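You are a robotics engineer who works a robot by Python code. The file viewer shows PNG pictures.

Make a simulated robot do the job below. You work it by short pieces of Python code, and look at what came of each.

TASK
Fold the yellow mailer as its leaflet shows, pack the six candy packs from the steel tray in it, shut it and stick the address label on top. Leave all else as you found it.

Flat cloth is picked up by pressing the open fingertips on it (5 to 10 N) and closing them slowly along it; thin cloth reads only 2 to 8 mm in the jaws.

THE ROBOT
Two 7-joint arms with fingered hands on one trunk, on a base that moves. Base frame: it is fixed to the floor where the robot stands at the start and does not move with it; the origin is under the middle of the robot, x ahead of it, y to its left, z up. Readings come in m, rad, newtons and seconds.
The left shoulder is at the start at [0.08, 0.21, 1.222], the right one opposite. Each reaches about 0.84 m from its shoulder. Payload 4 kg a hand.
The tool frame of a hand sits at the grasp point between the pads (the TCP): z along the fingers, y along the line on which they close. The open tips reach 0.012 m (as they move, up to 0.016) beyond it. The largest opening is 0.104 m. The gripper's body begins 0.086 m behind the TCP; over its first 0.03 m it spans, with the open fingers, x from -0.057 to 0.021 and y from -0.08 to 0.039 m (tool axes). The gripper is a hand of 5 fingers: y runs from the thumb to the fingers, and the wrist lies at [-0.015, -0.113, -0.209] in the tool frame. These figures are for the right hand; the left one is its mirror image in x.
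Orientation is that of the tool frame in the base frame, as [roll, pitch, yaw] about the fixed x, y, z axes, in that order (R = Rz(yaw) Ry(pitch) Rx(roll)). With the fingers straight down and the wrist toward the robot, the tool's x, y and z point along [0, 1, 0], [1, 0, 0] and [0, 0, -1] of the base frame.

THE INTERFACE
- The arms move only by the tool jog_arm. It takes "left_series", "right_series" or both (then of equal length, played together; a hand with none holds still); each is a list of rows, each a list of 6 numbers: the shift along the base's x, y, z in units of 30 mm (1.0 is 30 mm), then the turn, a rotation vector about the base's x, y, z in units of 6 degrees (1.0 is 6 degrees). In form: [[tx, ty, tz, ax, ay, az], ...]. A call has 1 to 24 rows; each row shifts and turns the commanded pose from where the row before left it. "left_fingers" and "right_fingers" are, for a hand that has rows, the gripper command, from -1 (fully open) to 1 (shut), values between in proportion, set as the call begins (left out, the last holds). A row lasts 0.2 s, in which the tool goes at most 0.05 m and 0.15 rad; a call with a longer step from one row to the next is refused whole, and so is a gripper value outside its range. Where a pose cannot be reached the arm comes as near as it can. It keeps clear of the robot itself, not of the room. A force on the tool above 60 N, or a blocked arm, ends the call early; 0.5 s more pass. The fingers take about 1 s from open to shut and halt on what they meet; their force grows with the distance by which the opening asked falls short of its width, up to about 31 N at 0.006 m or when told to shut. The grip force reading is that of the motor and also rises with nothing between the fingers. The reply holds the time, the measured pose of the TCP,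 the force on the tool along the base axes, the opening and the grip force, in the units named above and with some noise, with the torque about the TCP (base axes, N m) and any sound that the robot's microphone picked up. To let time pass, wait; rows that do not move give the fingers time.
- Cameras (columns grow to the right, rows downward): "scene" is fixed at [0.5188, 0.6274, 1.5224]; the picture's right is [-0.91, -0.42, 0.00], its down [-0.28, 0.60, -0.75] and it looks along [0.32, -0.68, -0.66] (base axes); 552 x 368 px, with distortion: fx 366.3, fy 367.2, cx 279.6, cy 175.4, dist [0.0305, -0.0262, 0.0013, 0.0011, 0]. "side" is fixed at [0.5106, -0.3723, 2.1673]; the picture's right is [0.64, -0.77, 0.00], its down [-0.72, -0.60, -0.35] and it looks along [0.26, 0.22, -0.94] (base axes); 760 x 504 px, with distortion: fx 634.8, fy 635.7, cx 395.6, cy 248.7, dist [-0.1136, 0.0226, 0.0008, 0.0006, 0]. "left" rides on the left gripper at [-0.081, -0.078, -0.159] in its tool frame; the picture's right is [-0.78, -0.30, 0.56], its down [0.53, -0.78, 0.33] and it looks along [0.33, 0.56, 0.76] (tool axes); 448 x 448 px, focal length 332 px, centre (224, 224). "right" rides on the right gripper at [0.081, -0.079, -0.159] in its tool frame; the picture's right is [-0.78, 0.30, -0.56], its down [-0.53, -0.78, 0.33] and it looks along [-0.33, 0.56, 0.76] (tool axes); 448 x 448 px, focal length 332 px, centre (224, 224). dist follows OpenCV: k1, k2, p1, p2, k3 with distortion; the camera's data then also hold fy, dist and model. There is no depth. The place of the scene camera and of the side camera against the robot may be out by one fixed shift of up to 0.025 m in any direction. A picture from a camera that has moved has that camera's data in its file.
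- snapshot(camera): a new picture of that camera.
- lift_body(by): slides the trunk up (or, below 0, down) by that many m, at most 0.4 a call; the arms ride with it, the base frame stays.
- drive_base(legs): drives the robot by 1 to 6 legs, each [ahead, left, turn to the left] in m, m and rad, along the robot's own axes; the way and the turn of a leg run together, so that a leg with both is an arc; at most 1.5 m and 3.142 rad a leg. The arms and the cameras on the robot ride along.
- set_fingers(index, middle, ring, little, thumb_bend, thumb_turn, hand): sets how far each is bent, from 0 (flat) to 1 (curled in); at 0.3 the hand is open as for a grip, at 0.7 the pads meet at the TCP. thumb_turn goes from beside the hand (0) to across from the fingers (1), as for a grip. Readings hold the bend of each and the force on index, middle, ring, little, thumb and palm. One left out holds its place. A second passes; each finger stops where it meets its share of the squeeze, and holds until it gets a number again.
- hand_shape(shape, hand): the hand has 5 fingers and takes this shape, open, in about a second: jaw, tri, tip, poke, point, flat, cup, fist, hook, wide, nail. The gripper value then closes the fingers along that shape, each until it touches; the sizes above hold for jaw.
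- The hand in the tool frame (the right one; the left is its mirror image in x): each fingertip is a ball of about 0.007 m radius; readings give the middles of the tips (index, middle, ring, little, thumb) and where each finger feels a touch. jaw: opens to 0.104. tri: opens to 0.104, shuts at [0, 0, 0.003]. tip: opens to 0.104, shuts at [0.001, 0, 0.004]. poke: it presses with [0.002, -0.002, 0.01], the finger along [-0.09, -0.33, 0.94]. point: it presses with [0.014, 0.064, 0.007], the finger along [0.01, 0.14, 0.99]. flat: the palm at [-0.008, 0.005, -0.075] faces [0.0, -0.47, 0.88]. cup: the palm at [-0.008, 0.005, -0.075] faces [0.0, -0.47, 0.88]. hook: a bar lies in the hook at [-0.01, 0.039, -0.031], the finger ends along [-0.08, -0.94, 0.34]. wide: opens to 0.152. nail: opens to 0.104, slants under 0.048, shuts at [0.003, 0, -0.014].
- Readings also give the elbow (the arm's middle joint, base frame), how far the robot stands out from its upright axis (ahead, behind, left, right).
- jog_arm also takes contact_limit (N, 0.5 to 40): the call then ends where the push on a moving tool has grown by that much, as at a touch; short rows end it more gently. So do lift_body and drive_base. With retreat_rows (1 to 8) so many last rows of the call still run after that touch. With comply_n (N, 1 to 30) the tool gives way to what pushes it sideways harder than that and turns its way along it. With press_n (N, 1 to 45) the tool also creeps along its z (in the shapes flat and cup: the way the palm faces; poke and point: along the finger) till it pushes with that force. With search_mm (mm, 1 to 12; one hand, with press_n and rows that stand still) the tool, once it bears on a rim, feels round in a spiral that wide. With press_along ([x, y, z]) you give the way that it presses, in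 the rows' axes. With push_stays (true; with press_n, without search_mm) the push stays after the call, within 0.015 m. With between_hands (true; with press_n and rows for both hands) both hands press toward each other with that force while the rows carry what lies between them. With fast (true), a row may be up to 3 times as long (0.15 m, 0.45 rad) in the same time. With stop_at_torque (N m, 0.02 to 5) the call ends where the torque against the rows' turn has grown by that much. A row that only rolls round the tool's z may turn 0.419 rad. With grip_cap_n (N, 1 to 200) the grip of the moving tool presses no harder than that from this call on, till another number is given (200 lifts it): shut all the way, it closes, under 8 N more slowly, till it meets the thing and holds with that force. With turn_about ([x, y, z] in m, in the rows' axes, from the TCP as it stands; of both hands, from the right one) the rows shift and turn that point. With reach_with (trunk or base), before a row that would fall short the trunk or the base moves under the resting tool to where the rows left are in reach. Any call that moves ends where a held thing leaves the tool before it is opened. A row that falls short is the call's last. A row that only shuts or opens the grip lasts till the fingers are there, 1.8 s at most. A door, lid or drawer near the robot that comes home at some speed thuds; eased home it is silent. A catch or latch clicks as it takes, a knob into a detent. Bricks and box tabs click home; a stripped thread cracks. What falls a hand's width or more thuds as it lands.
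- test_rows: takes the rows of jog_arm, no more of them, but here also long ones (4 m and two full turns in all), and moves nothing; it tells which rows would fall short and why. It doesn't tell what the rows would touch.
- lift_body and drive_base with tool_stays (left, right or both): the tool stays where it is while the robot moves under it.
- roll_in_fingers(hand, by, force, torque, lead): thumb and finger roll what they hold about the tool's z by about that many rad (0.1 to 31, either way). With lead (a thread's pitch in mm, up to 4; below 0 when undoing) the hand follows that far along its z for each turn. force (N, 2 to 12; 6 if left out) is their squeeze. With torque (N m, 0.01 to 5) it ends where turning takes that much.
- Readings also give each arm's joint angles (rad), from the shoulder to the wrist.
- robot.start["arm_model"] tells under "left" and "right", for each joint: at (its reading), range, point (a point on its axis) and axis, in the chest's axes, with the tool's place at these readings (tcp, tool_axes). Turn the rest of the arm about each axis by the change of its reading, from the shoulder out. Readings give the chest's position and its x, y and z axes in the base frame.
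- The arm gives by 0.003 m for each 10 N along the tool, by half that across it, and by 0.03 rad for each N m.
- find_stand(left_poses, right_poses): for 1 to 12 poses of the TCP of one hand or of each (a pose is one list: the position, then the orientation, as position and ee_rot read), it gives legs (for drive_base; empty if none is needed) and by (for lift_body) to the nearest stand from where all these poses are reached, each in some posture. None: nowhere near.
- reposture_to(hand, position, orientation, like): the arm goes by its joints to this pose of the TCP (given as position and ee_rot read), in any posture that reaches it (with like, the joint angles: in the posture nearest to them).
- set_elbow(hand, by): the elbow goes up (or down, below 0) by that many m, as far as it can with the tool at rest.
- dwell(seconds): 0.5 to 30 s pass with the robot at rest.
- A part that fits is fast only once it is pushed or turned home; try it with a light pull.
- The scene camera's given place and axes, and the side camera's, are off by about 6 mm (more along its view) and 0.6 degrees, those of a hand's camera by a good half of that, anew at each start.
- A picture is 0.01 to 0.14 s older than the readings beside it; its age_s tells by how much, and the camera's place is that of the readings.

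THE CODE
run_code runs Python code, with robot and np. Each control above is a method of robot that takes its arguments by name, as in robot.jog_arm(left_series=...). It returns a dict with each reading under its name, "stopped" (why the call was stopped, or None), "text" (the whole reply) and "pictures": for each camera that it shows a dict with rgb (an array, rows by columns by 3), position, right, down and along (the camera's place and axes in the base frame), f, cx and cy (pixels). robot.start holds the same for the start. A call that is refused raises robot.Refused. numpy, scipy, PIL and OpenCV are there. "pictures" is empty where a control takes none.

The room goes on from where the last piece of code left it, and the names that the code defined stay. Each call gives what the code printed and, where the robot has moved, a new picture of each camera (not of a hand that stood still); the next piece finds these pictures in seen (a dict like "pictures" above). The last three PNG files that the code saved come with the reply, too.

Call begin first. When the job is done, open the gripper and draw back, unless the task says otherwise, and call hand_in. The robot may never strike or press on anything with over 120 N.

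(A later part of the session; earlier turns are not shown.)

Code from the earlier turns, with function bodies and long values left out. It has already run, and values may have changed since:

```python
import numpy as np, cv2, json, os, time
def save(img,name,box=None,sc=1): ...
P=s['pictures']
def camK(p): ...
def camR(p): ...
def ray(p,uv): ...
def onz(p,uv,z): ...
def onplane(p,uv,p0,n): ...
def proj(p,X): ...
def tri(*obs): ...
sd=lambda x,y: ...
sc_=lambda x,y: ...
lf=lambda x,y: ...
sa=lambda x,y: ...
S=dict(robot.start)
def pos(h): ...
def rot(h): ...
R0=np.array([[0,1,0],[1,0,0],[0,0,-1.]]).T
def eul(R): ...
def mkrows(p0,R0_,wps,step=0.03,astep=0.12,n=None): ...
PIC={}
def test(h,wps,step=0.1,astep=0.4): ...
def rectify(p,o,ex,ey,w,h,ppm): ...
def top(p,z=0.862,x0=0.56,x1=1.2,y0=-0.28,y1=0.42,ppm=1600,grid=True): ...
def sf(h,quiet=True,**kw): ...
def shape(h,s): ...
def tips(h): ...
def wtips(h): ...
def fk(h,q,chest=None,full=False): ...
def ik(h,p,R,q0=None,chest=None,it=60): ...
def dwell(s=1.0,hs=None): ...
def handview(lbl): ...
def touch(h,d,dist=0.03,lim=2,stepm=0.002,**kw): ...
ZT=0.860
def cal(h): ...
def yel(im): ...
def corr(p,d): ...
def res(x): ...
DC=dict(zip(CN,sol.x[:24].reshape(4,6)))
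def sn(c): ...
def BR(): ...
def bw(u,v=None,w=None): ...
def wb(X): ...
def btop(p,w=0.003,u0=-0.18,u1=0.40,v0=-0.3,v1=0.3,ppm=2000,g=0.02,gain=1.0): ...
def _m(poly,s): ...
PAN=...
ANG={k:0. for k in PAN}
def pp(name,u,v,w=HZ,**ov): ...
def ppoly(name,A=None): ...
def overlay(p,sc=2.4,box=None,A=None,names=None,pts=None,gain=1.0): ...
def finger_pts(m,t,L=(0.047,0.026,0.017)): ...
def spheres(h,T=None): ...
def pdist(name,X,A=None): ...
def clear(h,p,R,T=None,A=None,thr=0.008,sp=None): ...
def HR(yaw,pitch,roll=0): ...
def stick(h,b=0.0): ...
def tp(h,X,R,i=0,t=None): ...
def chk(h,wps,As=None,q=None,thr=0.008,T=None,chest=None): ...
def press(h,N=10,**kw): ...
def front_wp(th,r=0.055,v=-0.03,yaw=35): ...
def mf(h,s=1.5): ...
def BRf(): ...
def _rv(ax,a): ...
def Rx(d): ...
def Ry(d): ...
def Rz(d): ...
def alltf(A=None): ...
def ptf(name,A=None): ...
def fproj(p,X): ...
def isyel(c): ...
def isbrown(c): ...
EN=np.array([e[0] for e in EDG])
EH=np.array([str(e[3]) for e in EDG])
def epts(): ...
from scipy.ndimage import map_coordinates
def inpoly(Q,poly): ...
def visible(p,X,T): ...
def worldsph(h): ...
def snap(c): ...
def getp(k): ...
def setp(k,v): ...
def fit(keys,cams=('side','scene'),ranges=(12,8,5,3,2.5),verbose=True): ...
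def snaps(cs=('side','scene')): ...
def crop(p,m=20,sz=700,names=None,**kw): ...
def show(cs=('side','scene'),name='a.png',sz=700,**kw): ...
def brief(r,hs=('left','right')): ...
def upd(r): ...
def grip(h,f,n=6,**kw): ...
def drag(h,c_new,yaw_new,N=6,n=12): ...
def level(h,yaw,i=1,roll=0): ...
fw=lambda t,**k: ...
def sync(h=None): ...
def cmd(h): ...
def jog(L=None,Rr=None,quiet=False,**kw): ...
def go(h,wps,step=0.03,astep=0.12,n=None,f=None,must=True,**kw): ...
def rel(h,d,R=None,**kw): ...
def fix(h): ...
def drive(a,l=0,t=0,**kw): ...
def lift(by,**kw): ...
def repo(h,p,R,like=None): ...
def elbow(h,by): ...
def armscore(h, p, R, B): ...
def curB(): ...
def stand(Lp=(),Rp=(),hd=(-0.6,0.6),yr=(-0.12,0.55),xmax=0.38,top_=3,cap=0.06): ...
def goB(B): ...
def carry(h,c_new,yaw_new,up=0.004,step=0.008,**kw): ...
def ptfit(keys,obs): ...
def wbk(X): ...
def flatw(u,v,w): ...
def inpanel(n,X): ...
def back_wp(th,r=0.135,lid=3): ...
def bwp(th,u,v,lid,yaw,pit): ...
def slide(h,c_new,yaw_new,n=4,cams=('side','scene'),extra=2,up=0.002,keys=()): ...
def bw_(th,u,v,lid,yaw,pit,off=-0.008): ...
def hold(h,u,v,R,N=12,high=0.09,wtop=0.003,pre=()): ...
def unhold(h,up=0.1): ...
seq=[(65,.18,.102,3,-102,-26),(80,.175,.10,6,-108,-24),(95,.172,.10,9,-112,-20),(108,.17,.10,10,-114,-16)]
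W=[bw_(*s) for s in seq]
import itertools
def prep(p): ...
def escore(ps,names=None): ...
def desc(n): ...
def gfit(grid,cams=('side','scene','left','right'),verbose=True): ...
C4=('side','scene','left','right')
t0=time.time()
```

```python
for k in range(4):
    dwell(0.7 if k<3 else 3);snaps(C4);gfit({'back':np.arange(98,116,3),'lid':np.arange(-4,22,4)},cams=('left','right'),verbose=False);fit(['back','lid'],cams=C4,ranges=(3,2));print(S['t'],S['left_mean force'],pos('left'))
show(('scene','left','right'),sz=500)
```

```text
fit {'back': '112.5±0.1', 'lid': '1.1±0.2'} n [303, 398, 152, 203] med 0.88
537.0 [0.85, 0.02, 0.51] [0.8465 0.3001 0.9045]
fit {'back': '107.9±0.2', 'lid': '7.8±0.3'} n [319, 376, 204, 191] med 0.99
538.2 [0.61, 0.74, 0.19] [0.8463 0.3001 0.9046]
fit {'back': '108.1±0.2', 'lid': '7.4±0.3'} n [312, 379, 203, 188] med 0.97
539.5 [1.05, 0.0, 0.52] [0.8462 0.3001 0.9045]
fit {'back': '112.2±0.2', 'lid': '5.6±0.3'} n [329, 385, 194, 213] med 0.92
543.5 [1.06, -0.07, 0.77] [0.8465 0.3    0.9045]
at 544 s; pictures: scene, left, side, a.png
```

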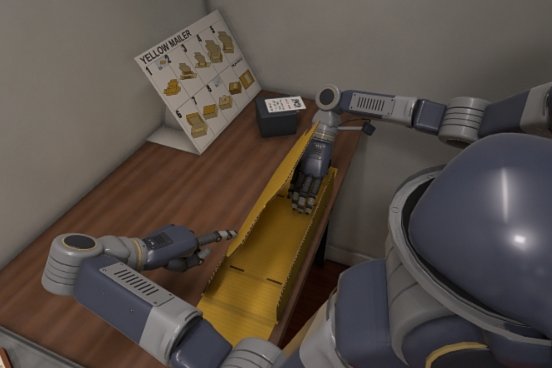

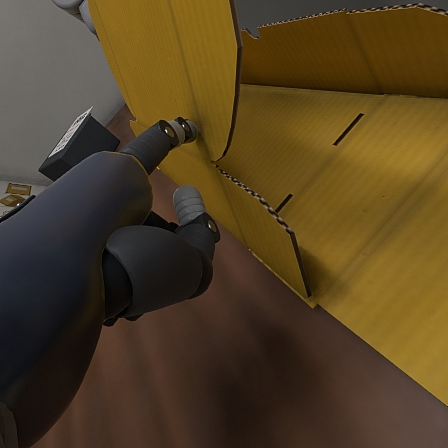

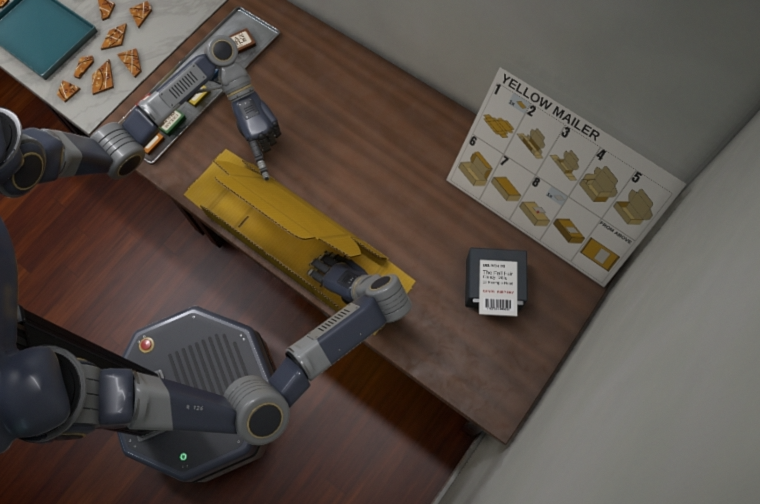

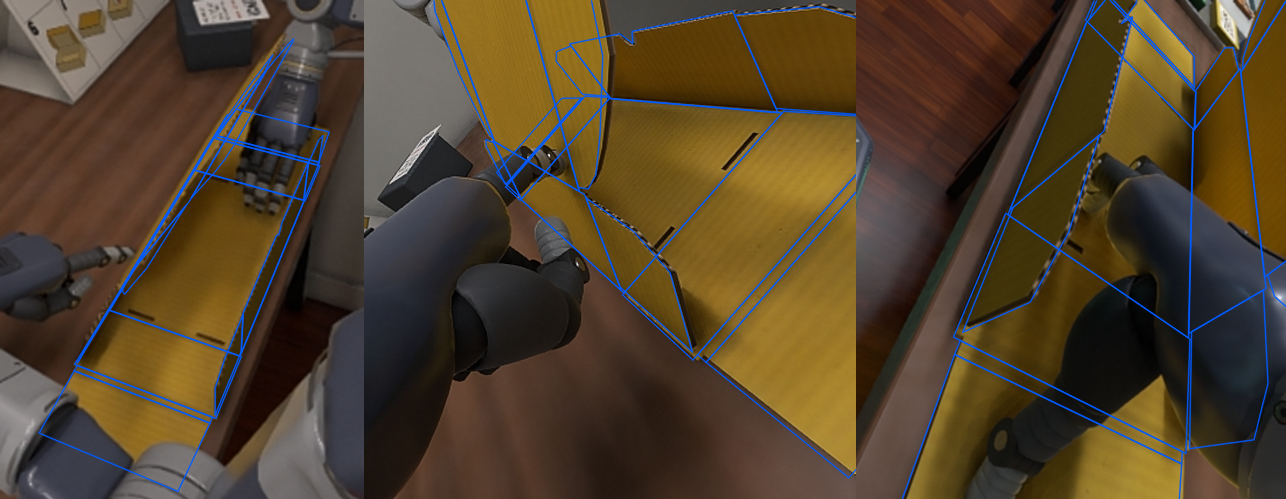

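```python
seq=[(95,.175,.10,5,-112,-18),(80,.18,.10,2,-110,-22),(62,.19,.105,0,-108,-24)]
go('left',[bw_(*s) for s in seq],step=0.006,astep=0.04);dwell(3,['left','right'])
for k in range(2):
    snaps(C4);gfit({'back':np.arange(70,98,3),'lid':np.arange(-4,16,4)},cams=('left','right','scene'),verbose=True);fit(['x','y','yaw','back','lid'],cams=C4,ranges=(4,3,2));dwell(0.8)
show(('scene','left','right'),sz=500)
```

```text
t=547.8 L p=[0.9156 0.3017 0.9057] F=[ 0.1 -0.4 -0.4] w=0.0466 ff=[0.0, 0.0, 0.0, 0.0, 0.0, 0.0] 
t=550.8 L p=[0.9156 0.3017 0.9057] F=[ 0.  -0.1  0. ] w=0.0470 ff=[0.1, 0.1, 0.0, 0.0, 0.0, 0.0] | R p=[ 0.7243 -0.0464  0.8536] F=[-2.9 -0.2 25.9] w=0.1515 ff=[0.0, 15.6, 0.0, 0.0, 10.4, 0.0] 
gfit ['back', 'lid'] [(211, [82.0, 4.0]), (189, [85.0, 0.0]), (183, [79.0, 8.0]), (141, [82.0, 8.0])]
fit {'x': '757.4±0.1', 'y': '121.0±0.2', 'yaw': '4.0±0.0', 'back': '81.7±0.1', 'lid': '5.1±0.2'} n [447, 398, 197, 204] med 0.65
gfit ['back', 'lid'] [(211, [82.0, 4.0]), (189, [79.0, 8.0]), (177, [85.0, 0.0]), (135, [82.0, 8.0])]
fit {'x': '757.2±0.1', 'y': '120.9±0.2', 'yaw': '4.0±0.0', 'back': '81.6±0.1', 'lid': '5.2±0.2'} n [448, 389, 192, 195] med 0.65
at 552 s; pictures: scene, left, side, a.png
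```

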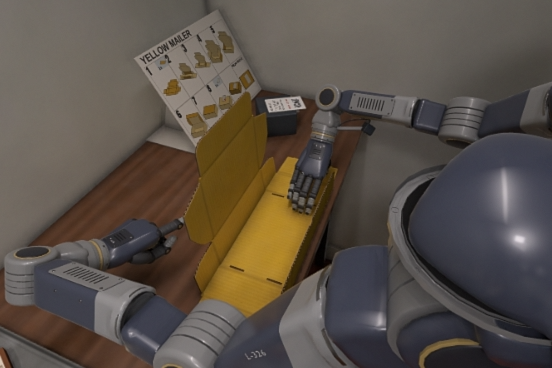

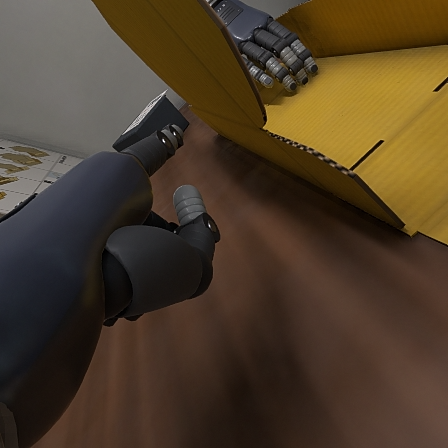

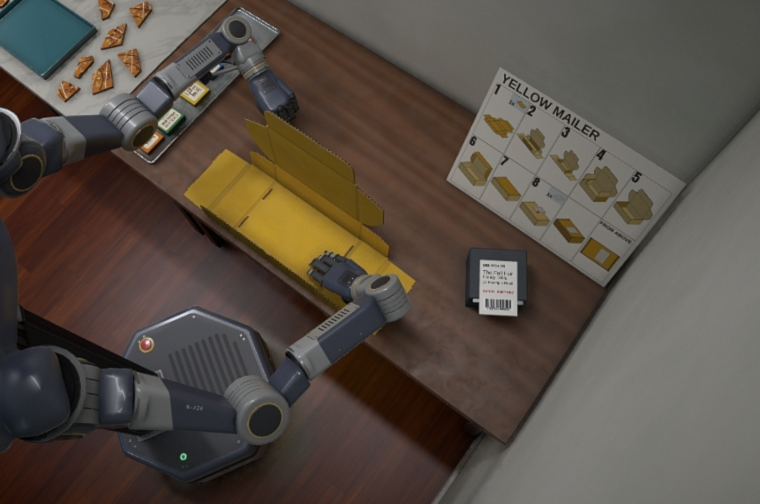

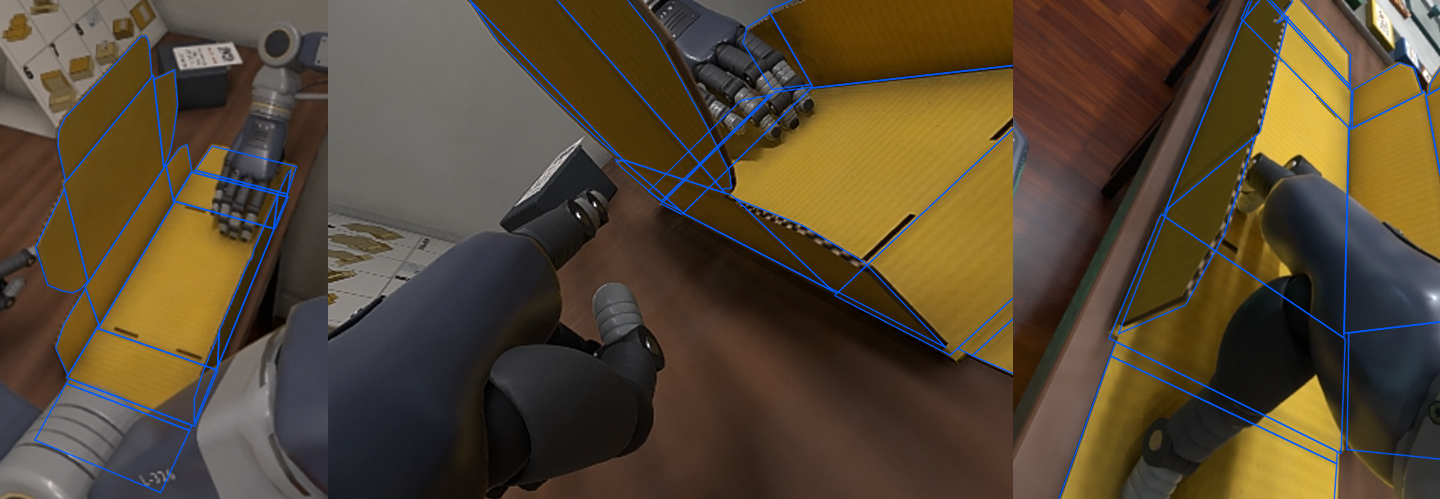

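```python
def ear_wp(h,name,phi,yaw,pit,s=0.056,hh=0.036,off=-0.008):
    sg=1 if name[-1]=='L' else -1;su=1 if name[0]=='b' else -1
    return tp(h,pp(name,su*(0.0785+hh),sg*(0.119+s),off,**{name:phi}),HR(yaw,pit))
def earpath(h,name,end=120,y0=None,y1=None):
    sg=1 if name[-1]=='L' else -1
    y0=y0 or (-105 if name[0]=='b' else -60);y1=y1 or -85
    phis=[-12,0,15,30,45,60,75,90,105,end]
    return [ear_wp(h,name,f,sg*np.interp(f,[0,80],[y0,y1]),-14) for f in phis],[{name:max(f,0)} for f in phis]
W,As=earpath('left','beL');chk('left',W,As,thr=0.015)
W2,As2=earpath('left','feL');chk('left',W2,As2,thr=0.015)
```

```text
0 [0.877 0.384 0.846] err0.000 [ 0.84  0.71 -0.39  0.77  1.09 -1.73 -1.87] elb [0.62 0.51 1.04] {'beL': ('index3', 12), 'table': ('thumb2', 11)}
1 [0.866 0.387 0.847] err0.000 [ 0.87  0.66 -0.39  0.84  1.08 -1.76 -1.85] elb [0.61 0.51 1.03] {'beL': ('index3', 1), 'table': ('thumb2', 13)}
2 [0.845 0.388 0.85 ] err0.000 [ 0.93  0.55 -0.39  1.01  1.06 -1.77 -1.78] elb [0.58 0.5  1.02] {'beL': ('index3', 1)}
3 [0.826 0.385 0.852] err0.000 [ 0.97  0.45 -0.38  1.17  1.04 -1.77 -1.71] elb [0.56 0.49 1.  ] {'beL': ('index3', 1), 'inL': ('thumb2', 12)}
4 [0.807 0.378 0.854] err0.000 [ 1.    0.35 -0.37  1.3   1.01 -1.76 -1.65] elb [0.53 0.48 0.99] {'beL': ('index3', 1), 'inL': ('thumb2', 14)}
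5 [0.792 0.367 0.855] err0.000 [ 1.02  0.25 -0.36  1.42  0.98 -1.74 -1.6 ] elb [0.5  0.47 0.98] {'beL': ('index3', 1)}
6 [0.779 0.354 0.856] err0.000 [ 1.03  0.17 -0.36  1.52  0.95 -1.7  -1.54] elb [0.48 0.45 0.98] {'beL': ('index3', 1)}
7 [0.774 0.34  0.857] err0.000 [ 1.01  0.12 -0.37  1.56  0.94 -1.67 -1.51] elb [0.47 0.45 0.98] {'beL': ('index3', 1)}
8 [0.774 0.325 0.857] err0.000 [ 0.98  0.12 -0.39  1.57  0.93 -1.63 -1.48] elb [0.47 0.44 0.98] {'beL': ('index3', 1)}
9 [0.778 0.311 0.857] err0.000 [ 0.95  0.12 -0.41  1.56  0.94 -1.59 -1.45] elb [0.47 0.45 0.98] {'beL': ('index3', 1)}
0 [0.606 0.365 0.849] err0.000 [ 1.16 -0.65  0.06  2.06  0.9  -1.6  -1.81] elb [0.31 0.3  1.05] {'feL': ('index3', 12)}
1 [0.617 0.369 0.849] err0.000 [ 1.16 -0.61  0.04  2.04  0.89 -1.61 -1.77] elb [0.32 0.31 1.04] {'feL': ('index3', 1)}
2 [0.638 0.373 0.849] err0.000 [ 1.12 -0.48  0.    1.99  0.87 -1.66 -1.73] elb [0.34 0.33 1.02] {'feL': ('index3', 1)}
3 [0.66  0.373 0.849] err0.000 [ 1.09 -0.36 -0.04  1.93  0.86 -1.7  -1.69] elb [0.36 0.35 1.01] {'feL': ('index3', 1), 'table': ('thumb2', 15)}
4 [0.68  0.369 0.849] err0.000 [ 1.06 -0.26 -0.1   1.86  0.86 -1.73 -1.66] elb [0.38 0.38 1.  ] {'feL': ('index3', 1), 'inL': ('thumb2', 9), 'table': ('thumb2', 15)}
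5 [0.699 0.361 0.849] err0.000 [ 1.02 -0.17 -0.15  1.79  0.86 -1.74 -1.63] elb [0.4  0.39 0.99] {'feL': ('index3', 1), 'inL': ('thumb2', 10), 'table': ('thumb2', 15)}
6 [0.715 0.35  0.85 ] err0.000 [ 0.98 -0.08 -0.2   1.73  0.87 -1.74 -1.61] elb [0.42 0.41 0.98] {'feL': ('index3', 1), 'inL': ('thumb2', 10), 'table': ('thumb2', 15)}
7 [0.723 0.336 0.85 ] err0.000 [ 0.95 -0.06 -0.24  1.7   0.88 -1.71 -1.59] elb [0.43 0.42 0.98] {'feL': ('index3', 1), 'inL': ('thumb2', 10)}
8 [0.724 0.322 0.85 ] err0.000 [ 0.93 -0.07 -0.26  1.71  0.87 -1.67 -1.55] elb [0.42 0.42 0.98] {'feL': ('index3', 1), 'sideL': ('thumb2', 13), 'spL': ('thumb2', 11), 'inL': ('thumb2', 10)}
9 [0.722 0.307 0.85 ] err0.000 [ 0.91 -0.08 -0.29  1.72  0.87 -1.63 -1.53] elb [0.42 0.41 0.98] {'feL': ('index3', 1), 'sideL': ('thumb2', 11), 'spL': ('thumb2', 11), 'inL': ('thumb2', 13), 'table': ('thumb2', 15)}
at 552 s; pictures: none, as the robot has not moved
```

```python
def earpath(h,name,end=120,y0=None,y1=None,pit=-9):
    sg=1 if name[-1]=='L' else -1
    y0=y0 or (-105 if name[0]=='b' else -60);y1=y1 or -85
    phis=[-14,0,15,30,45,60,75,90,105,end]
    return [ear_wp(h,name,f,sg*np.interp(f,[0,80],[y0,y1]),pit) for f in phis],[{name:max(f,0)} for f in phis]
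W,As=earpath('left','beL')
pre=(W[0][0]+BR()@[0.015,0.0,0.02],W[0][1])
test('left',[pre]+W)
go('left',[pre,W[0]],step=0.015);fix('left')
go('left',W[1:5],step=0.005,astep=0.04);dwell(0.6,['left'])
go('left',W[5:],step=0.005,astep=0.04);dwell(0.6,['left'])
snaps(C4);gfit({'beL':np.arange(100,135,4),'back':np.arange(78,96,3)},cams=('left','right','side'));fit(['back','lid','beL'],cams=C4,ranges=(3,2));show(('side','left','right'),sz=500)
go('left',[W[8],W[7],W[6],W[5]],step=0.006,astep=0.04,quiet=True);rel('left',BR()@[0,0.04,0.01],quiet=True);dwell(1)
snaps(C4);gfit({'beL':np.arange(70,110,4),'back':np.arange(78,92,3)},cams=('left','right','side'));fit(['x','y','yaw','back','lid','beL'],cams=C4,ranges=(3,2));show(('side','left','right'),'b.png',sz=500)
```

```text
every row is in reach
left fingertips at the last pose, as now bent (base frame): [[0.782, 0.224, 0.905], [0.786, 0.333, 0.92], [0.8, 0.338, 0.925], [0.811, 0.341, 0.929], [0.773, 0.284, 0.903]]
t=554.6 L p=[0.8792 0.3864 0.8527] F=[-1.4  0.6  0.9] w=0.0470 ff=[0.0, 0.1, 0.1, 0.0, 0.1, 0.0] 
t=559.5 L p=[0.8069 0.3822 0.8628] F=[ 1.5  1.6 -1.2] w=0.0478 ff=[1.0, 0.0, 0.0, 0.1, 0.0, 0.1] 
t=560.1 L p=[0.8061 0.3814 0.8633] F=[ 0.   0.4 -0.3] w=0.0428 ff=[0.2, 0.0, 0.1, 0.0, 0.0, 0.1] 
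t=564.4 L p=[0.7758 0.3133 0.8665] F=[0.3 1.3 0.1] w=0.0441 ff=[0.4, 0.0, 0.0, 0.1, 0.1, 0.0] 
t=565.1 L p=[0.7757 0.3133 0.8668] F=[-0.5  0.5  0. ] w=0.0469 ff=[0.9, 0.1, 0.0, 0.0, 0.0, 0.0] 
gfit ['beL', 'back'] [(74, [120.0, 78.0]), (73, [124.0, 78.0]), (67, [128.0, 78.0]), (64, [116.0, 78.0])]
fit {'back': '73.9±0.2', 'lid': '9.5±0.7', 'beL': '120.7±0.4'} n [351, 314, 197, 190] med 0.69
gfit ['beL', 'back'] [(75, [78.0, 78.0]), (74, [82.0, 78.0]), (74, [86.0, 78.0]), (69, [74.0, 78.0])]
fit {'x': '757.2±0.1', 'y': '121.5±0.2', 'yaw': '3.9±0.0', 'back': '74.1±0.2', 'lid': '14.8±0.3', 'beL': '82.8±0.3'} n [373, 354, 202, 170] med 0.58
at 570 s; pictures: scene, left, side, a.png, b.png
```

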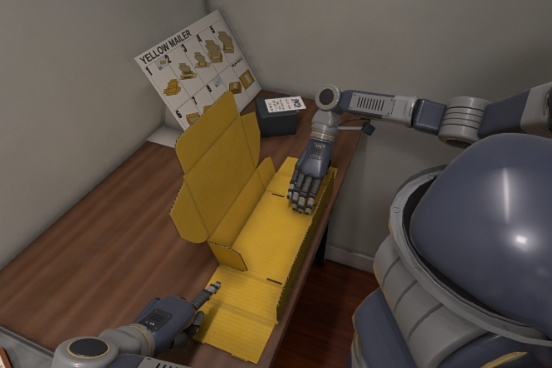

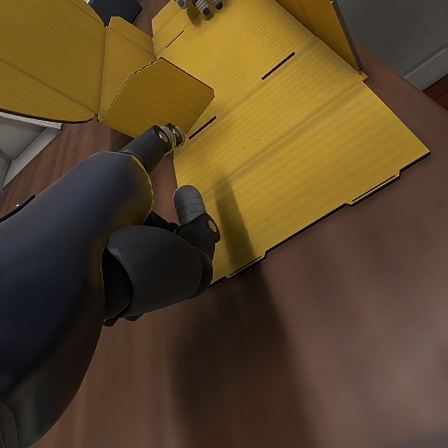

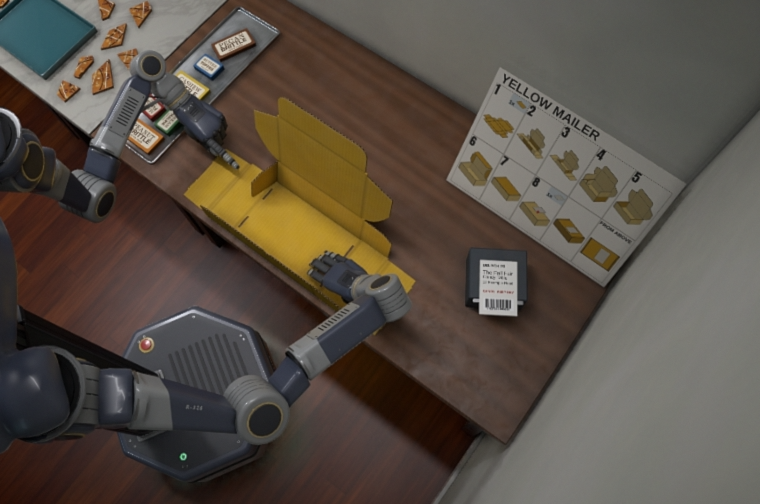

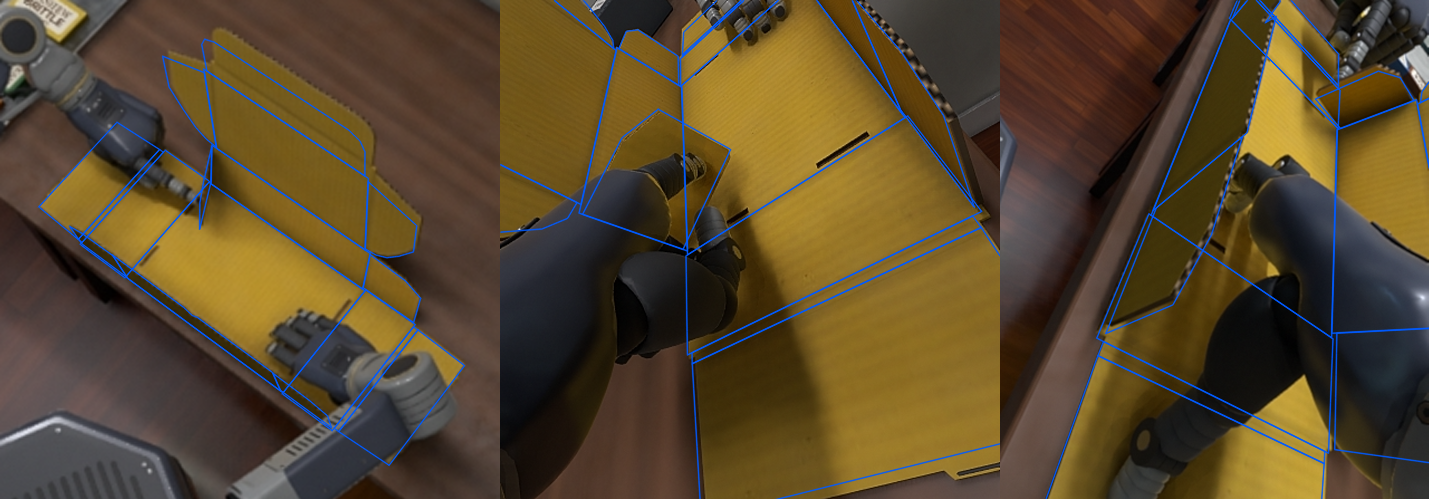

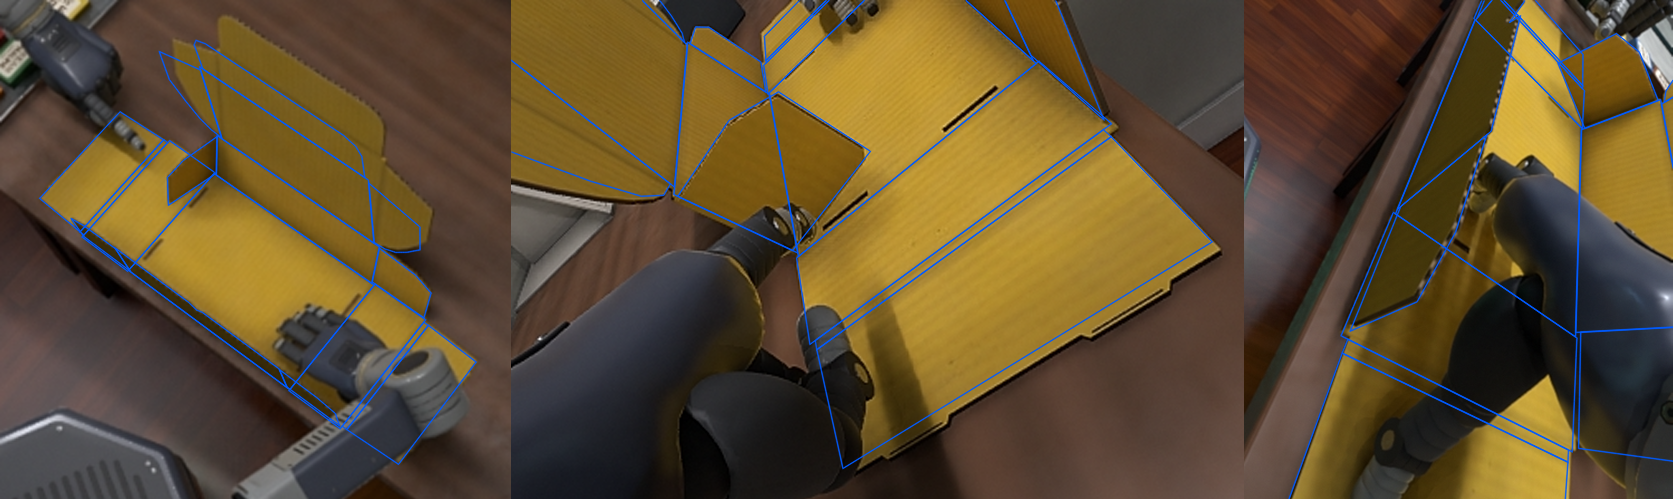

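```python
gfit({'lid':np.arange(-4,16,2)},cams=('side','scene'));fit(['back','lid','front'],cams=C4,ranges=(3,2))
def ear_wp(h,name,phi,yaw,pit,s=0.056,hh=0.034,off=-0.008):
    sg=1 if name[-1]=='L' else -1;su=1 if name[0]=='b' else -1
    return tp(h,pp(name,su*(0.0785+hh),sg*(0.119+s),off,**{name:phi}),HR(yaw,pit))
W,As=earpath('left','feL',end=123)
up=np.array([0,0,0.085]);pre=[(cmd('left')[0]+up,cmd('left')[1]),(W[0][0]+up+BR()@[-0.01,0,0],W[0][1]),(W[0][0]+BR()@[-0.008,0,0],W[0][1])]
chk('left',pre,thr=0.02);test('left',pre+W)
```

```text
gfit ['lid'] [(141, [4.0]), (88, [6.0]), (51, [2.0]), (34, [8.0])]
fit {'back': '74.1±0.1', 'lid': '4.1±0.2', 'front': '89.7±0.1'} n [434, 443, 223, 170] med 0.62
0 [0.789 0.411 0.958] err0.000 [ 1.07  0.42 -0.34  1.64  1.04 -2.01 -1.34] elb [0.54 0.5  1.  ] {}
1 [0.594 0.367 0.941] err0.000 [ 1.33 -0.65 -0.05  2.42  0.78 -1.89 -1.61] elb [0.33 0.28 1.05] {}
2 [0.596 0.367 0.856] err0.000 [ 1.32 -0.69 -0.04  2.14  0.75 -1.66 -1.83] elb [0.33 0.27 1.06] {}
left hand would fall short: row 4, 5, 6, 7, 8, 9 (row 4: joint 1, 3 at its end (1 is at the shoulder); short by 0.045 m and 0.122 rad; another posture of the arm reaches the last pose; with reach_with the robot looks for a place from which the rows are in reach)
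left fingertips at the last pose, as now bent (base frame): [[0.723, 0.217, 0.895], [0.729, 0.326, 0.913], [0.743, 0.331, 0.918], [0.754, 0.333, 0.922], [0.715, 0.277, 0.896]]
at 570 s; pictures: scene, side
```

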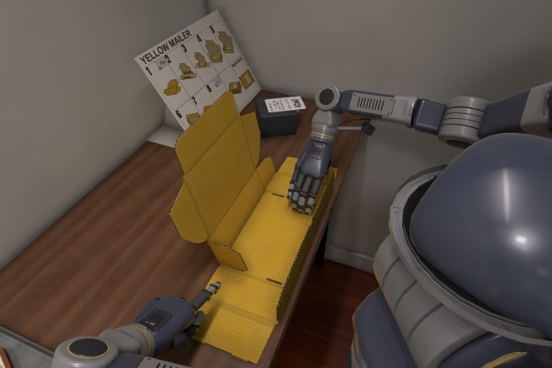

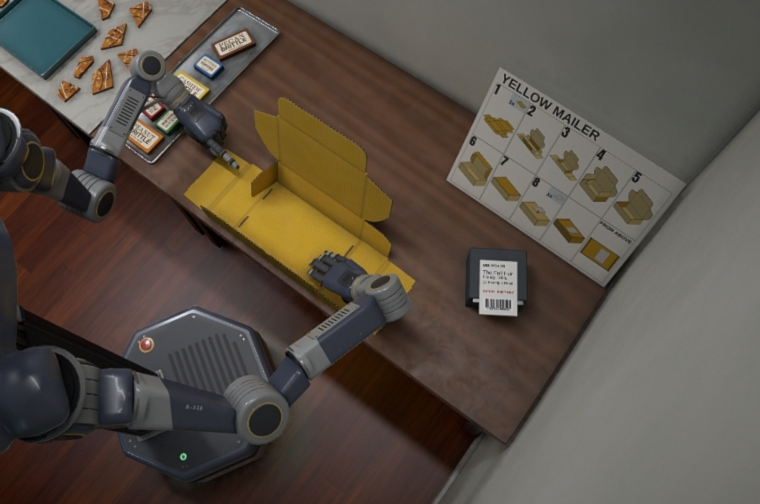

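```python
W,As=earpath('left','feL',end=123,y0=-78,y1=-88)
pre=[tp('left',bw(0.0,0.225,0.042),HR(-85,-9)),tp('left',bw(-0.105,0.225,0.04),HR(-78,-9))]
chk('left',pre+W[:3],thr=0.015);r=test('left',pre+W);print(S['left_joint angles'])
```

```text
0 [0.74  0.438 0.863] err0.000 [ 1.21  0.14 -0.29  1.61  0.85 -1.93 -1.67] elb [0.47 0.45 0.98] {}
1 [0.624 0.43  0.861] err0.000 [ 1.13 -0.26  0.09  1.95  0.79 -2.01 -1.84] elb [0.39 0.37 0.99] {}
2 [0.631 0.376 0.856] err0.000 [ 1.07 -0.37 -0.05  2.    0.77 -1.83 -1.74] elb [0.36 0.36 1.01] {'feL': ('index3', 14)}
3 [0.644 0.381 0.856] err0.000 [ 1.06 -0.32 -0.06  1.97  0.77 -1.84 -1.71] elb [0.37 0.36 1.  ] {'feL': ('index3', 1)}
4 [0.662 0.383 0.856] err0.000 [ 1.05 -0.24 -0.09  1.92  0.78 -1.85 -1.68] elb [0.38 0.38 0.99] {'feL': ('index2', -8)}
every row is in reach
left fingertips at the last pose, as now bent (base frame): [[0.723, 0.217, 0.895], [0.734, 0.325, 0.913], [0.749, 0.33, 0.918], [0.76, 0.331, 0.922], [0.718, 0.277, 0.896]]
[1.075, 0.298, -0.337, 1.48, 0.918, -1.864, -1.58]
at 570 s; pictures: scene, side
```

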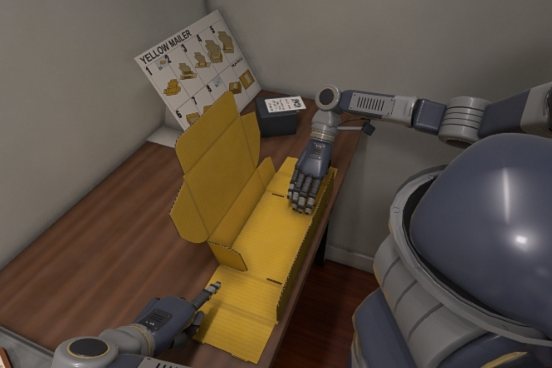

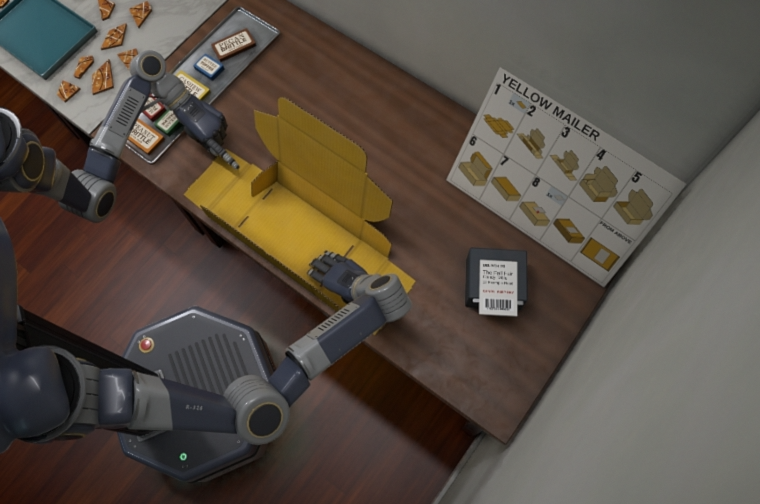

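```python
go('left',pre+[W[0]],step=0.015);fix('left')
go('left',W[1:],step=0.005,astep=0.04);dwell(0.5,['left'])
snaps(C4);gfit({'feL':np.arange(104,135,4),'front':np.arange(82,96,3)},cams=('left','right','side'));fit(['front','feL'],cams=C4,ranges=(3,2))
go('left',[W[8],W[7],W[6],W[5]],step=0.006,astep=0.04,quiet=True);rel('left',BR()@[0.02,0.04,0.01],quiet=True);dwell(1)
snaps(C4);gfit({'feL':np.arange(70,110,4),'front':np.arange(80,96,3)},cams=('left','right','side'));fit(['x','y','yaw','front','feL','beL','back'],cams=C4,ranges=(3,2));show(('side','left','right'),sz=500)
```

```text
t=574.6 L p=[0.6312 0.3751 0.8572] F=[ 0.3 -0.8  0.4] w=0.0456 ff=[0.0, 0.0, 0.0, 0.1, 0.0, 0.0] 
t=583.4 L p=[0.7253 0.3086 0.8566] F=[-0.1  0.5  0.6] w=0.0450 ff=[0.6, 0.1, 0.1, 0.0, 0.0, 0.1] 
t=584.0 L p=[0.7256 0.3088 0.8566] F=[ 0.6  0.5 -0.3] w=0.0498 ff=[0.8, 0.0, 0.0, 0.1, 0.1, 0.1] 
gfit ['feL', 'front'] [(106, [128.0, 82.0]), (105, [132.0, 82.0]), (103, [132.0, 85.0]), (100, [124.0, 82.0])]
fit {'front': '81.7±0.1', 'feL': '128.2±0.3'} n [430, 407, 199, 167] med 0.73
gfit ['feL', 'front'] [(136, [86.0, 83.0]), (132, [90.0, 83.0]), (124, [82.0, 83.0]), (122, [94.0, 83.0])]
fit {'x': '758.3±0.1', 'y': '121.1±0.1', 'yaw': '3.9±0.0', 'front': '81.4±0.1', 'feL': '88.1±0.4', 'beL': '82.9±0.3', 'back': '74.3±0.1'} n [452, 455, 220, 177] med 0.66
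at 590 s; pictures: scene, left, side, a.png
```

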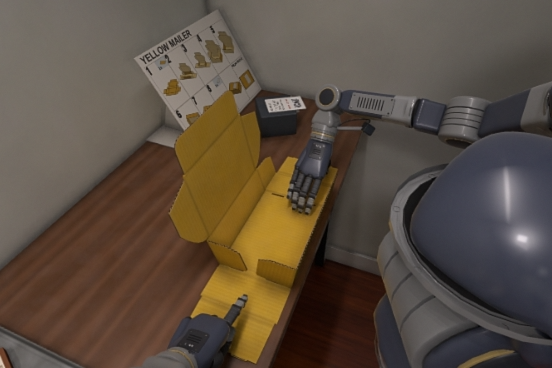

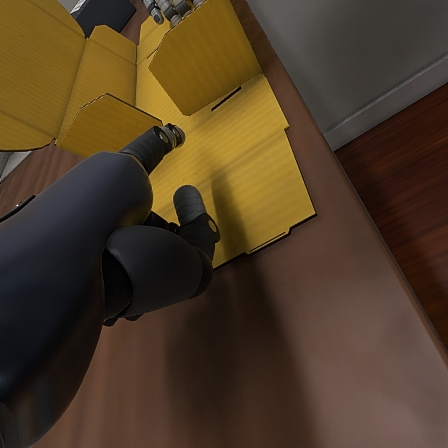

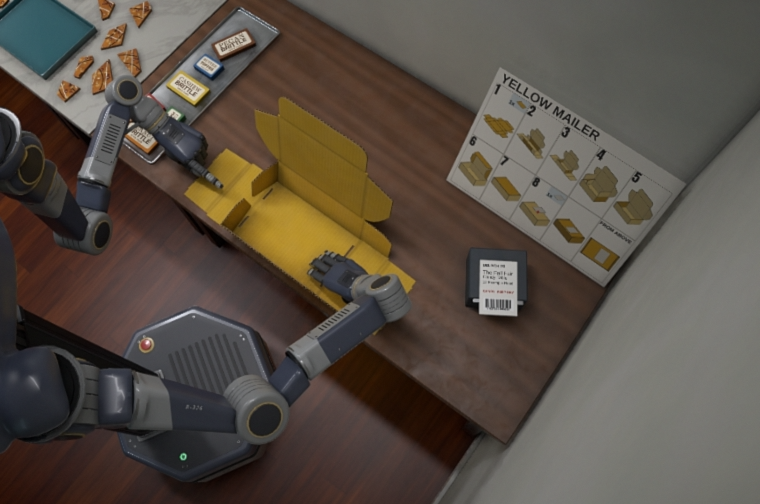

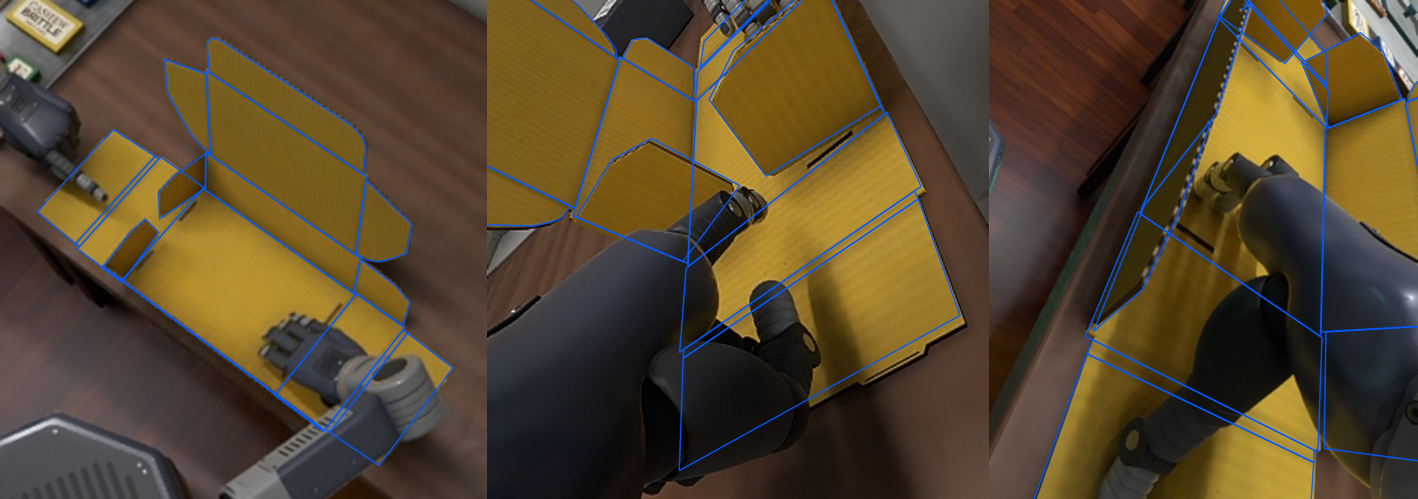

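```python
Pc={k:corr(v,DC[k]) for k,v in P.items()}
lab=[]
for a,b,c in [((531,115),(480,260),(464,298)),((620,146),(517,262),(478,338)),((663,289),(517,317),None),((573,269),(479,314),None)]:
    X,e=tri((Pc['right'],lf(*a)),(Pc['side'],b));lab.append(X);print('label',X,e)
for a,b in [((497,78),(470,248)),((627,128),(527,251)),((666,250),(528,301)),((533,219),(469,297))]:
    print('top',*tri((Pc['right'],lf(*a)),(Pc['side'],b)))
for a in [(444,154),(477,283),(603,305)]: print('foot',onz(Pc['right'],lf(*a),ZT))
save(np.hstack([top(Pc['right'],0.96,0.8,1.1,-0.42,-0.14,2200),top(Pc['side'],0.96,0.8,1.1,-0.42,-0.14,2200)]),'a.png')
```

```text
label [ 0.9504 -0.2314  0.9334] [0.0003, 0.0003]
label [ 0.9955 -0.2929  0.9345] [0.0003, 0.0003]
label [ 0.9025 -0.3617  0.9343] [0.0003, 0.0003]
label [ 0.8591 -0.2998  0.9324] [0.0003, 0.0003]
top [ 0.9581 -0.2006  0.9319] [0.0009, 0.0009]
top [ 1.031  -0.2938  0.9283] [0.0001, 0.0001]
top [ 0.9456 -0.3576  0.9294] [0.0012, 0.0012]
top [ 0.8744 -0.2635  0.93  ] [0.0011, 0.0011]
foot [ 0.9596 -0.2003  0.86  ]
foot [ 0.8762 -0.2647  0.86  ]
foot [ 0.9454 -0.3556  0.86  ]
at 590 s; pictures: a.png
```

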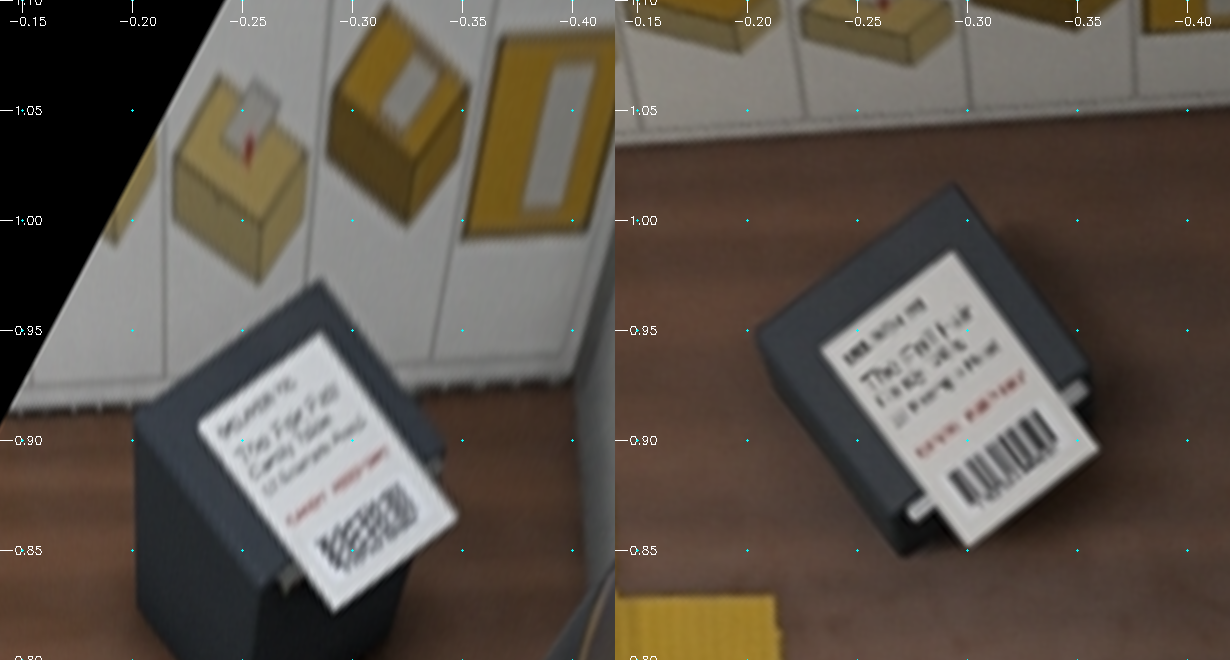

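```python
OBST={'printer':([(0.959,-0.2),(1.031,-0.294),(0.9455,-0.357),(0.875,-0.264)],0.932),'label':([tuple(l[:2]) for l in lab],0.936),
 'tray':([tuple(onz(Pc['side'],uv,0.87)[:2]) for uv in [(111,132),(152,164),(280,31),(239,7)]],0.895),
 'leaflet':([(1.075,-0.04),(1.1,-0.47),(1.26,-0.46),(1.235,-0.03)],1.0)}
print(OBST['tray'])
def oclear(X,r,tag,thr):
    out={}
    for n,(poly,zt) in OBST.items():
        pl=np.array(poly,np.float32)*1000
        d2=np.array([max(0,-cv2.pointPolygonTest(pl,(float(x[0]*1000),float(x[1]*1000)),True)) for x in X])/1000
        d=np.hypot(d2,np.maximum(0,X[:,2]-zt))-r;i=d.argmin()
        if d[i]<max(thr,0.02): out[n]=(tag[i],round(d[i]*1000))
    d=X[:,1]-(-0.47+(X[:,0]-1.1)*0.068)-r;i=d.argmin()
    if d[i]<0.04: out['wall']=(tag[i],round(d[i]*1000))
    return out
def chk(h,wps,As=None,q=None,thr=0.008,T=None,chest=None,full=False):
    sp=spheres(h,T)
    for i,(p,R) in enumerate(wps):
        q,e,pts=ik(h,p,R,q,chest);ex=np.r_[np.linspace(pts[1],pts[3],6),np.linspace(pts[3],pts[5],8)]
        sp2=(np.r_[sp[0],(ex-p)@R],np.r_[sp[1],np.full(14,0.05)],sp[2]+['arm']*14)
        c=clear(h,p,R,A={**ANG,**(As[i] if As else {})},thr=thr,sp=sp2);c.update(oclear(p+sp2[0]@R.T,sp2[1],sp2[2],thr))
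        print(i,np.round(p,3),('ERR%.3f'%e) if e>0.002 else '',np.round(q,1) if full else 'q4 %.1f q6 %.1f'%(q[3],q[5]),{k:f'{v[0]}:{v[1]}' for k,v in c.items()})
unhold('right',0.12)
go('right',((0.66,-0.08,1.05),HR(45,-10)),quiet=True)
go('left',tp('left',bw(0.0,0.23,0.2),HR(-75,-15)),quiet=True)
TR=np.array([0.011,0.097,-0.025])
Rp=[tp('right',pp(n,su*0.1125,-0.175,-0.008,**{n:f}),HR(y,-5),t=TR) for n,su,f,y in [('beR',1,-14,98),('beR',1,120,85),('feR',-1,-14,65),('feR',-1,120,85)]]
Lp=[(bw(-0.02,0.03,0.015),HR(-85,0)),(bw(-0.02,0.03,0.12),HR(-85,0))]
B=stand(Lp,Rp,hd=(-0.3,0.45),yr=(0.03,0.3),xmax=0.3)
```

```text
([(np.float64(0.663438384155169), np.float64(0.6429477640796917)), (np.float64(0.6705250369445865), np.float64(0.49854220978014324)), (np.float64(1.135550073910406), np.float64(0.53416189218082)), (np.float64(1.1239292744273626), np.float64(0.6730303007416121))], 0.895)
[0.3  0.03 0.45 1.26] m=0.039 ['0.06/120', '0.05/105', '0.04/135', '0.06/120', '0.06/105', '0.06/120']
[0.3  0.03 0.3  1.21] m=0.036 ['0.06/120', '0.06/105', '0.04/135', '0.06/120', '0.04/60', '0.06/120']
[0.3  0.07 0.45 1.21] m=0.036 ['0.06/105', '0.06/105', '0.04/135', '0.05/120', '0.05/105', '0.06/120']
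[ 0.3   0.27 -0.44  1.28] m=-0.172 ['0.06/45', '0.06/45', '-0.17/-45', '-0.03/-45', '0.05/135', '0.02/-45']
at 598 s; pictures: scene, right, left, side
```

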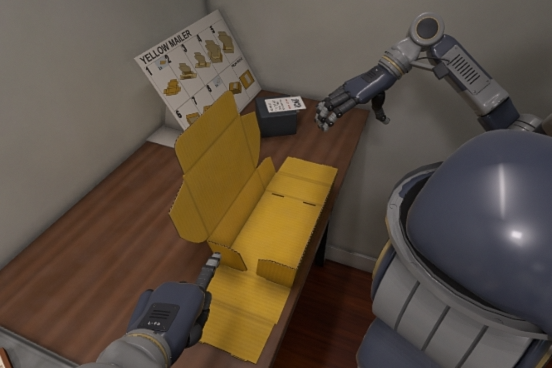

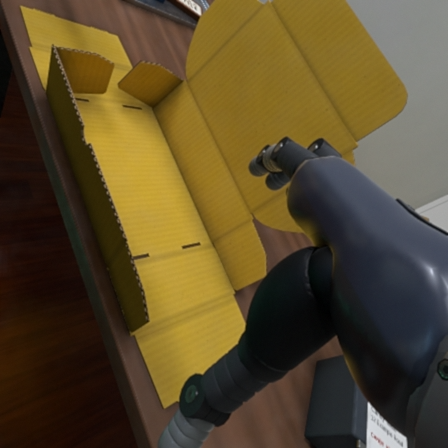

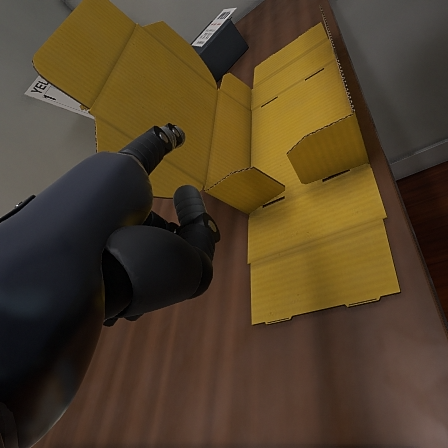

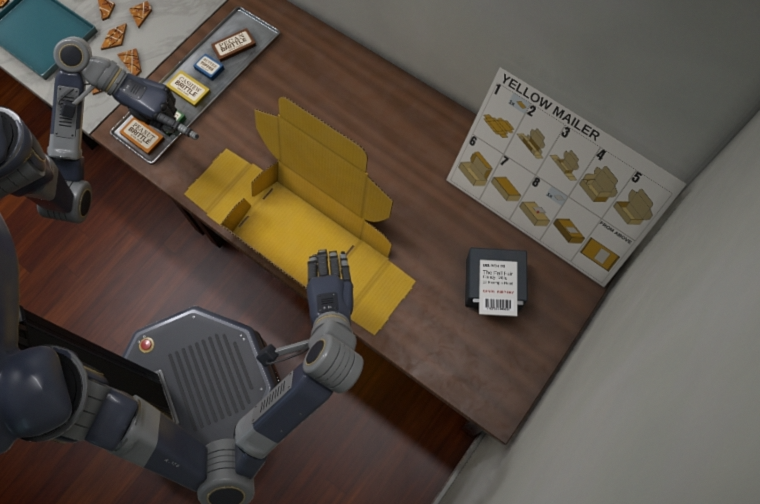

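```python
def body(a,l,z):
    c=curB();return np.r_[c[:2]+Rz(np.degrees(c[2]))[:2,:2]@[a,l],z]
def home(h,z=1.08,a=0.39,l=0.27,yaw=35,pit=-10,**kw):
    s=1 if h=='left' else -1;return go(h,(body(a,s*l,z),Rz(np.degrees(curB()[2])-s*yaw)@Ry(pit)@R0),quiet=True,**kw)
home('right');home('left')
stick('right');shape('left','jaw')
goB([0.29,0.03,0.42,1.25])
snaps(C4);fit(['x','y','yaw','front','back','lid'],cams=('side','scene'),ranges=(4,3,2))
RLh=HR(-85,0);chk('left',[(bw(-0.02,0.025,0.13),RLh),(bw(-0.02,0.025,0.015),RLh)],thr=0.02,full=True)
W,As=earpath('right','beR',end=124,y0=-100,y1=-88,pit=-4);chk('right',W,As,thr=0.012,full=True)
```

```text
right [0.0, 1.0, 1.0, 0.91, 1.0, 0.93] [[0.0119, 0.0967, -0.0252], [-0.0094, -0.0073, -0.0568], [-0.0254, -0.0101, -0.0634], [-0.0314, -0.0199, -0.0493], [0.0109, 0.0358, -0.0338]]
t=610.0 L p=[0.532  0.4395 1.081 ] F=[0.  0.7 0.6] w=0.0961 ff=[0.1, 0.1, 0.0, 0.0, 0.0, 0.1] | R p=[ 0.7595 -0.0525  1.0782] F=[-0.7 -0.6  0.3] w=0.0458 ff=[0.0, 0.1, 0.1, 0.0, 0.0, 0.0] 
t=611.1 L p=[0.5331 0.439  1.0521] F=[-0.3  0.1  0.1] w=0.0961 ff=[0.1, 0.0, 0.0, 0.0, 0.0, 0.0] | R p=[ 0.7606 -0.0537  1.0484] F=[-0.8  0.1 -0.5] w=0.0458 ff=[0.1, 0.1, 0.0, 0.0, 0.1, 0.0] 
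chest [0.2891, 0.033, 1.2522]
stand [0.2916 0.0323 0.429  1.2522]
fit {'x': '759.1±0.1', 'y': '121.3±0.1', 'yaw': '3.9±0.0', 'front': '80.5±0.2', 'back': '75.5±0.2', 'lid': '2.6±0.3'} n [372, 504] med 0.74
0 [0.737 0.145 0.99 ]  [ 0.1  1.1 -1.   1.2  1.4 -1.5 -0.9] {}
1 [0.737 0.145 0.875]  [ 0.1  0.9 -1.1  1.1  1.3 -1.3 -1.1] {'base': 'middle3:1', 'table': 'middle3:4'}
0 [ 0.914 -0.131  0.857]  [ 0.9  1.  -0.8  0.6  1.4 -1.7 -1.9] {'beR': 'index2:11'}
1 [ 0.901 -0.136  0.86 ]  [ 0.9  1.  -0.8  0.7  1.4 -1.7 -1.8] {'beR': 'index2:-2'}
2 [ 0.884 -0.139  0.864]  [ 1.   0.9 -0.8  0.8  1.3 -1.7 -1.8] {'beR': 'index3:1'}
3 [ 0.866 -0.137  0.867]  [ 1.1  0.8 -0.9  1.   1.3 -1.7 -1.7] {'beR': 'index3:1'}
4 [ 0.849 -0.132  0.871]  [ 1.2  0.8 -0.9  1.1  1.3 -1.7 -1.6] {'beR': 'index3:1'}
5 [ 0.834 -0.124  0.873]  [ 1.2  0.7 -0.9  1.2  1.3 -1.7 -1.5] {'beR': 'index3:1'}
6 [ 0.822 -0.113  0.875]  [ 1.3  0.7 -0.9  1.3  1.2 -1.7 -1.5] {'beR': 'index3:1'}
7 [ 0.816 -0.099  0.877]  [ 1.3  0.6 -0.9  1.4  1.2 -1.7 -1.4] {'beR': 'index3:1'}
8 [ 0.814 -0.084  0.877]  [ 1.2  0.6 -0.9  1.4  1.2 -1.7 -1.4] {'beR': 'index3:1'}
9 [ 0.818 -0.066  0.875]  [ 1.2  0.6 -0.9  1.4  1.2 -1.6 -1.3] {'beR': 'index3:1', 'wingR': 'palm:12'}
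at 612 s; pictures: scene, right, left, side
```

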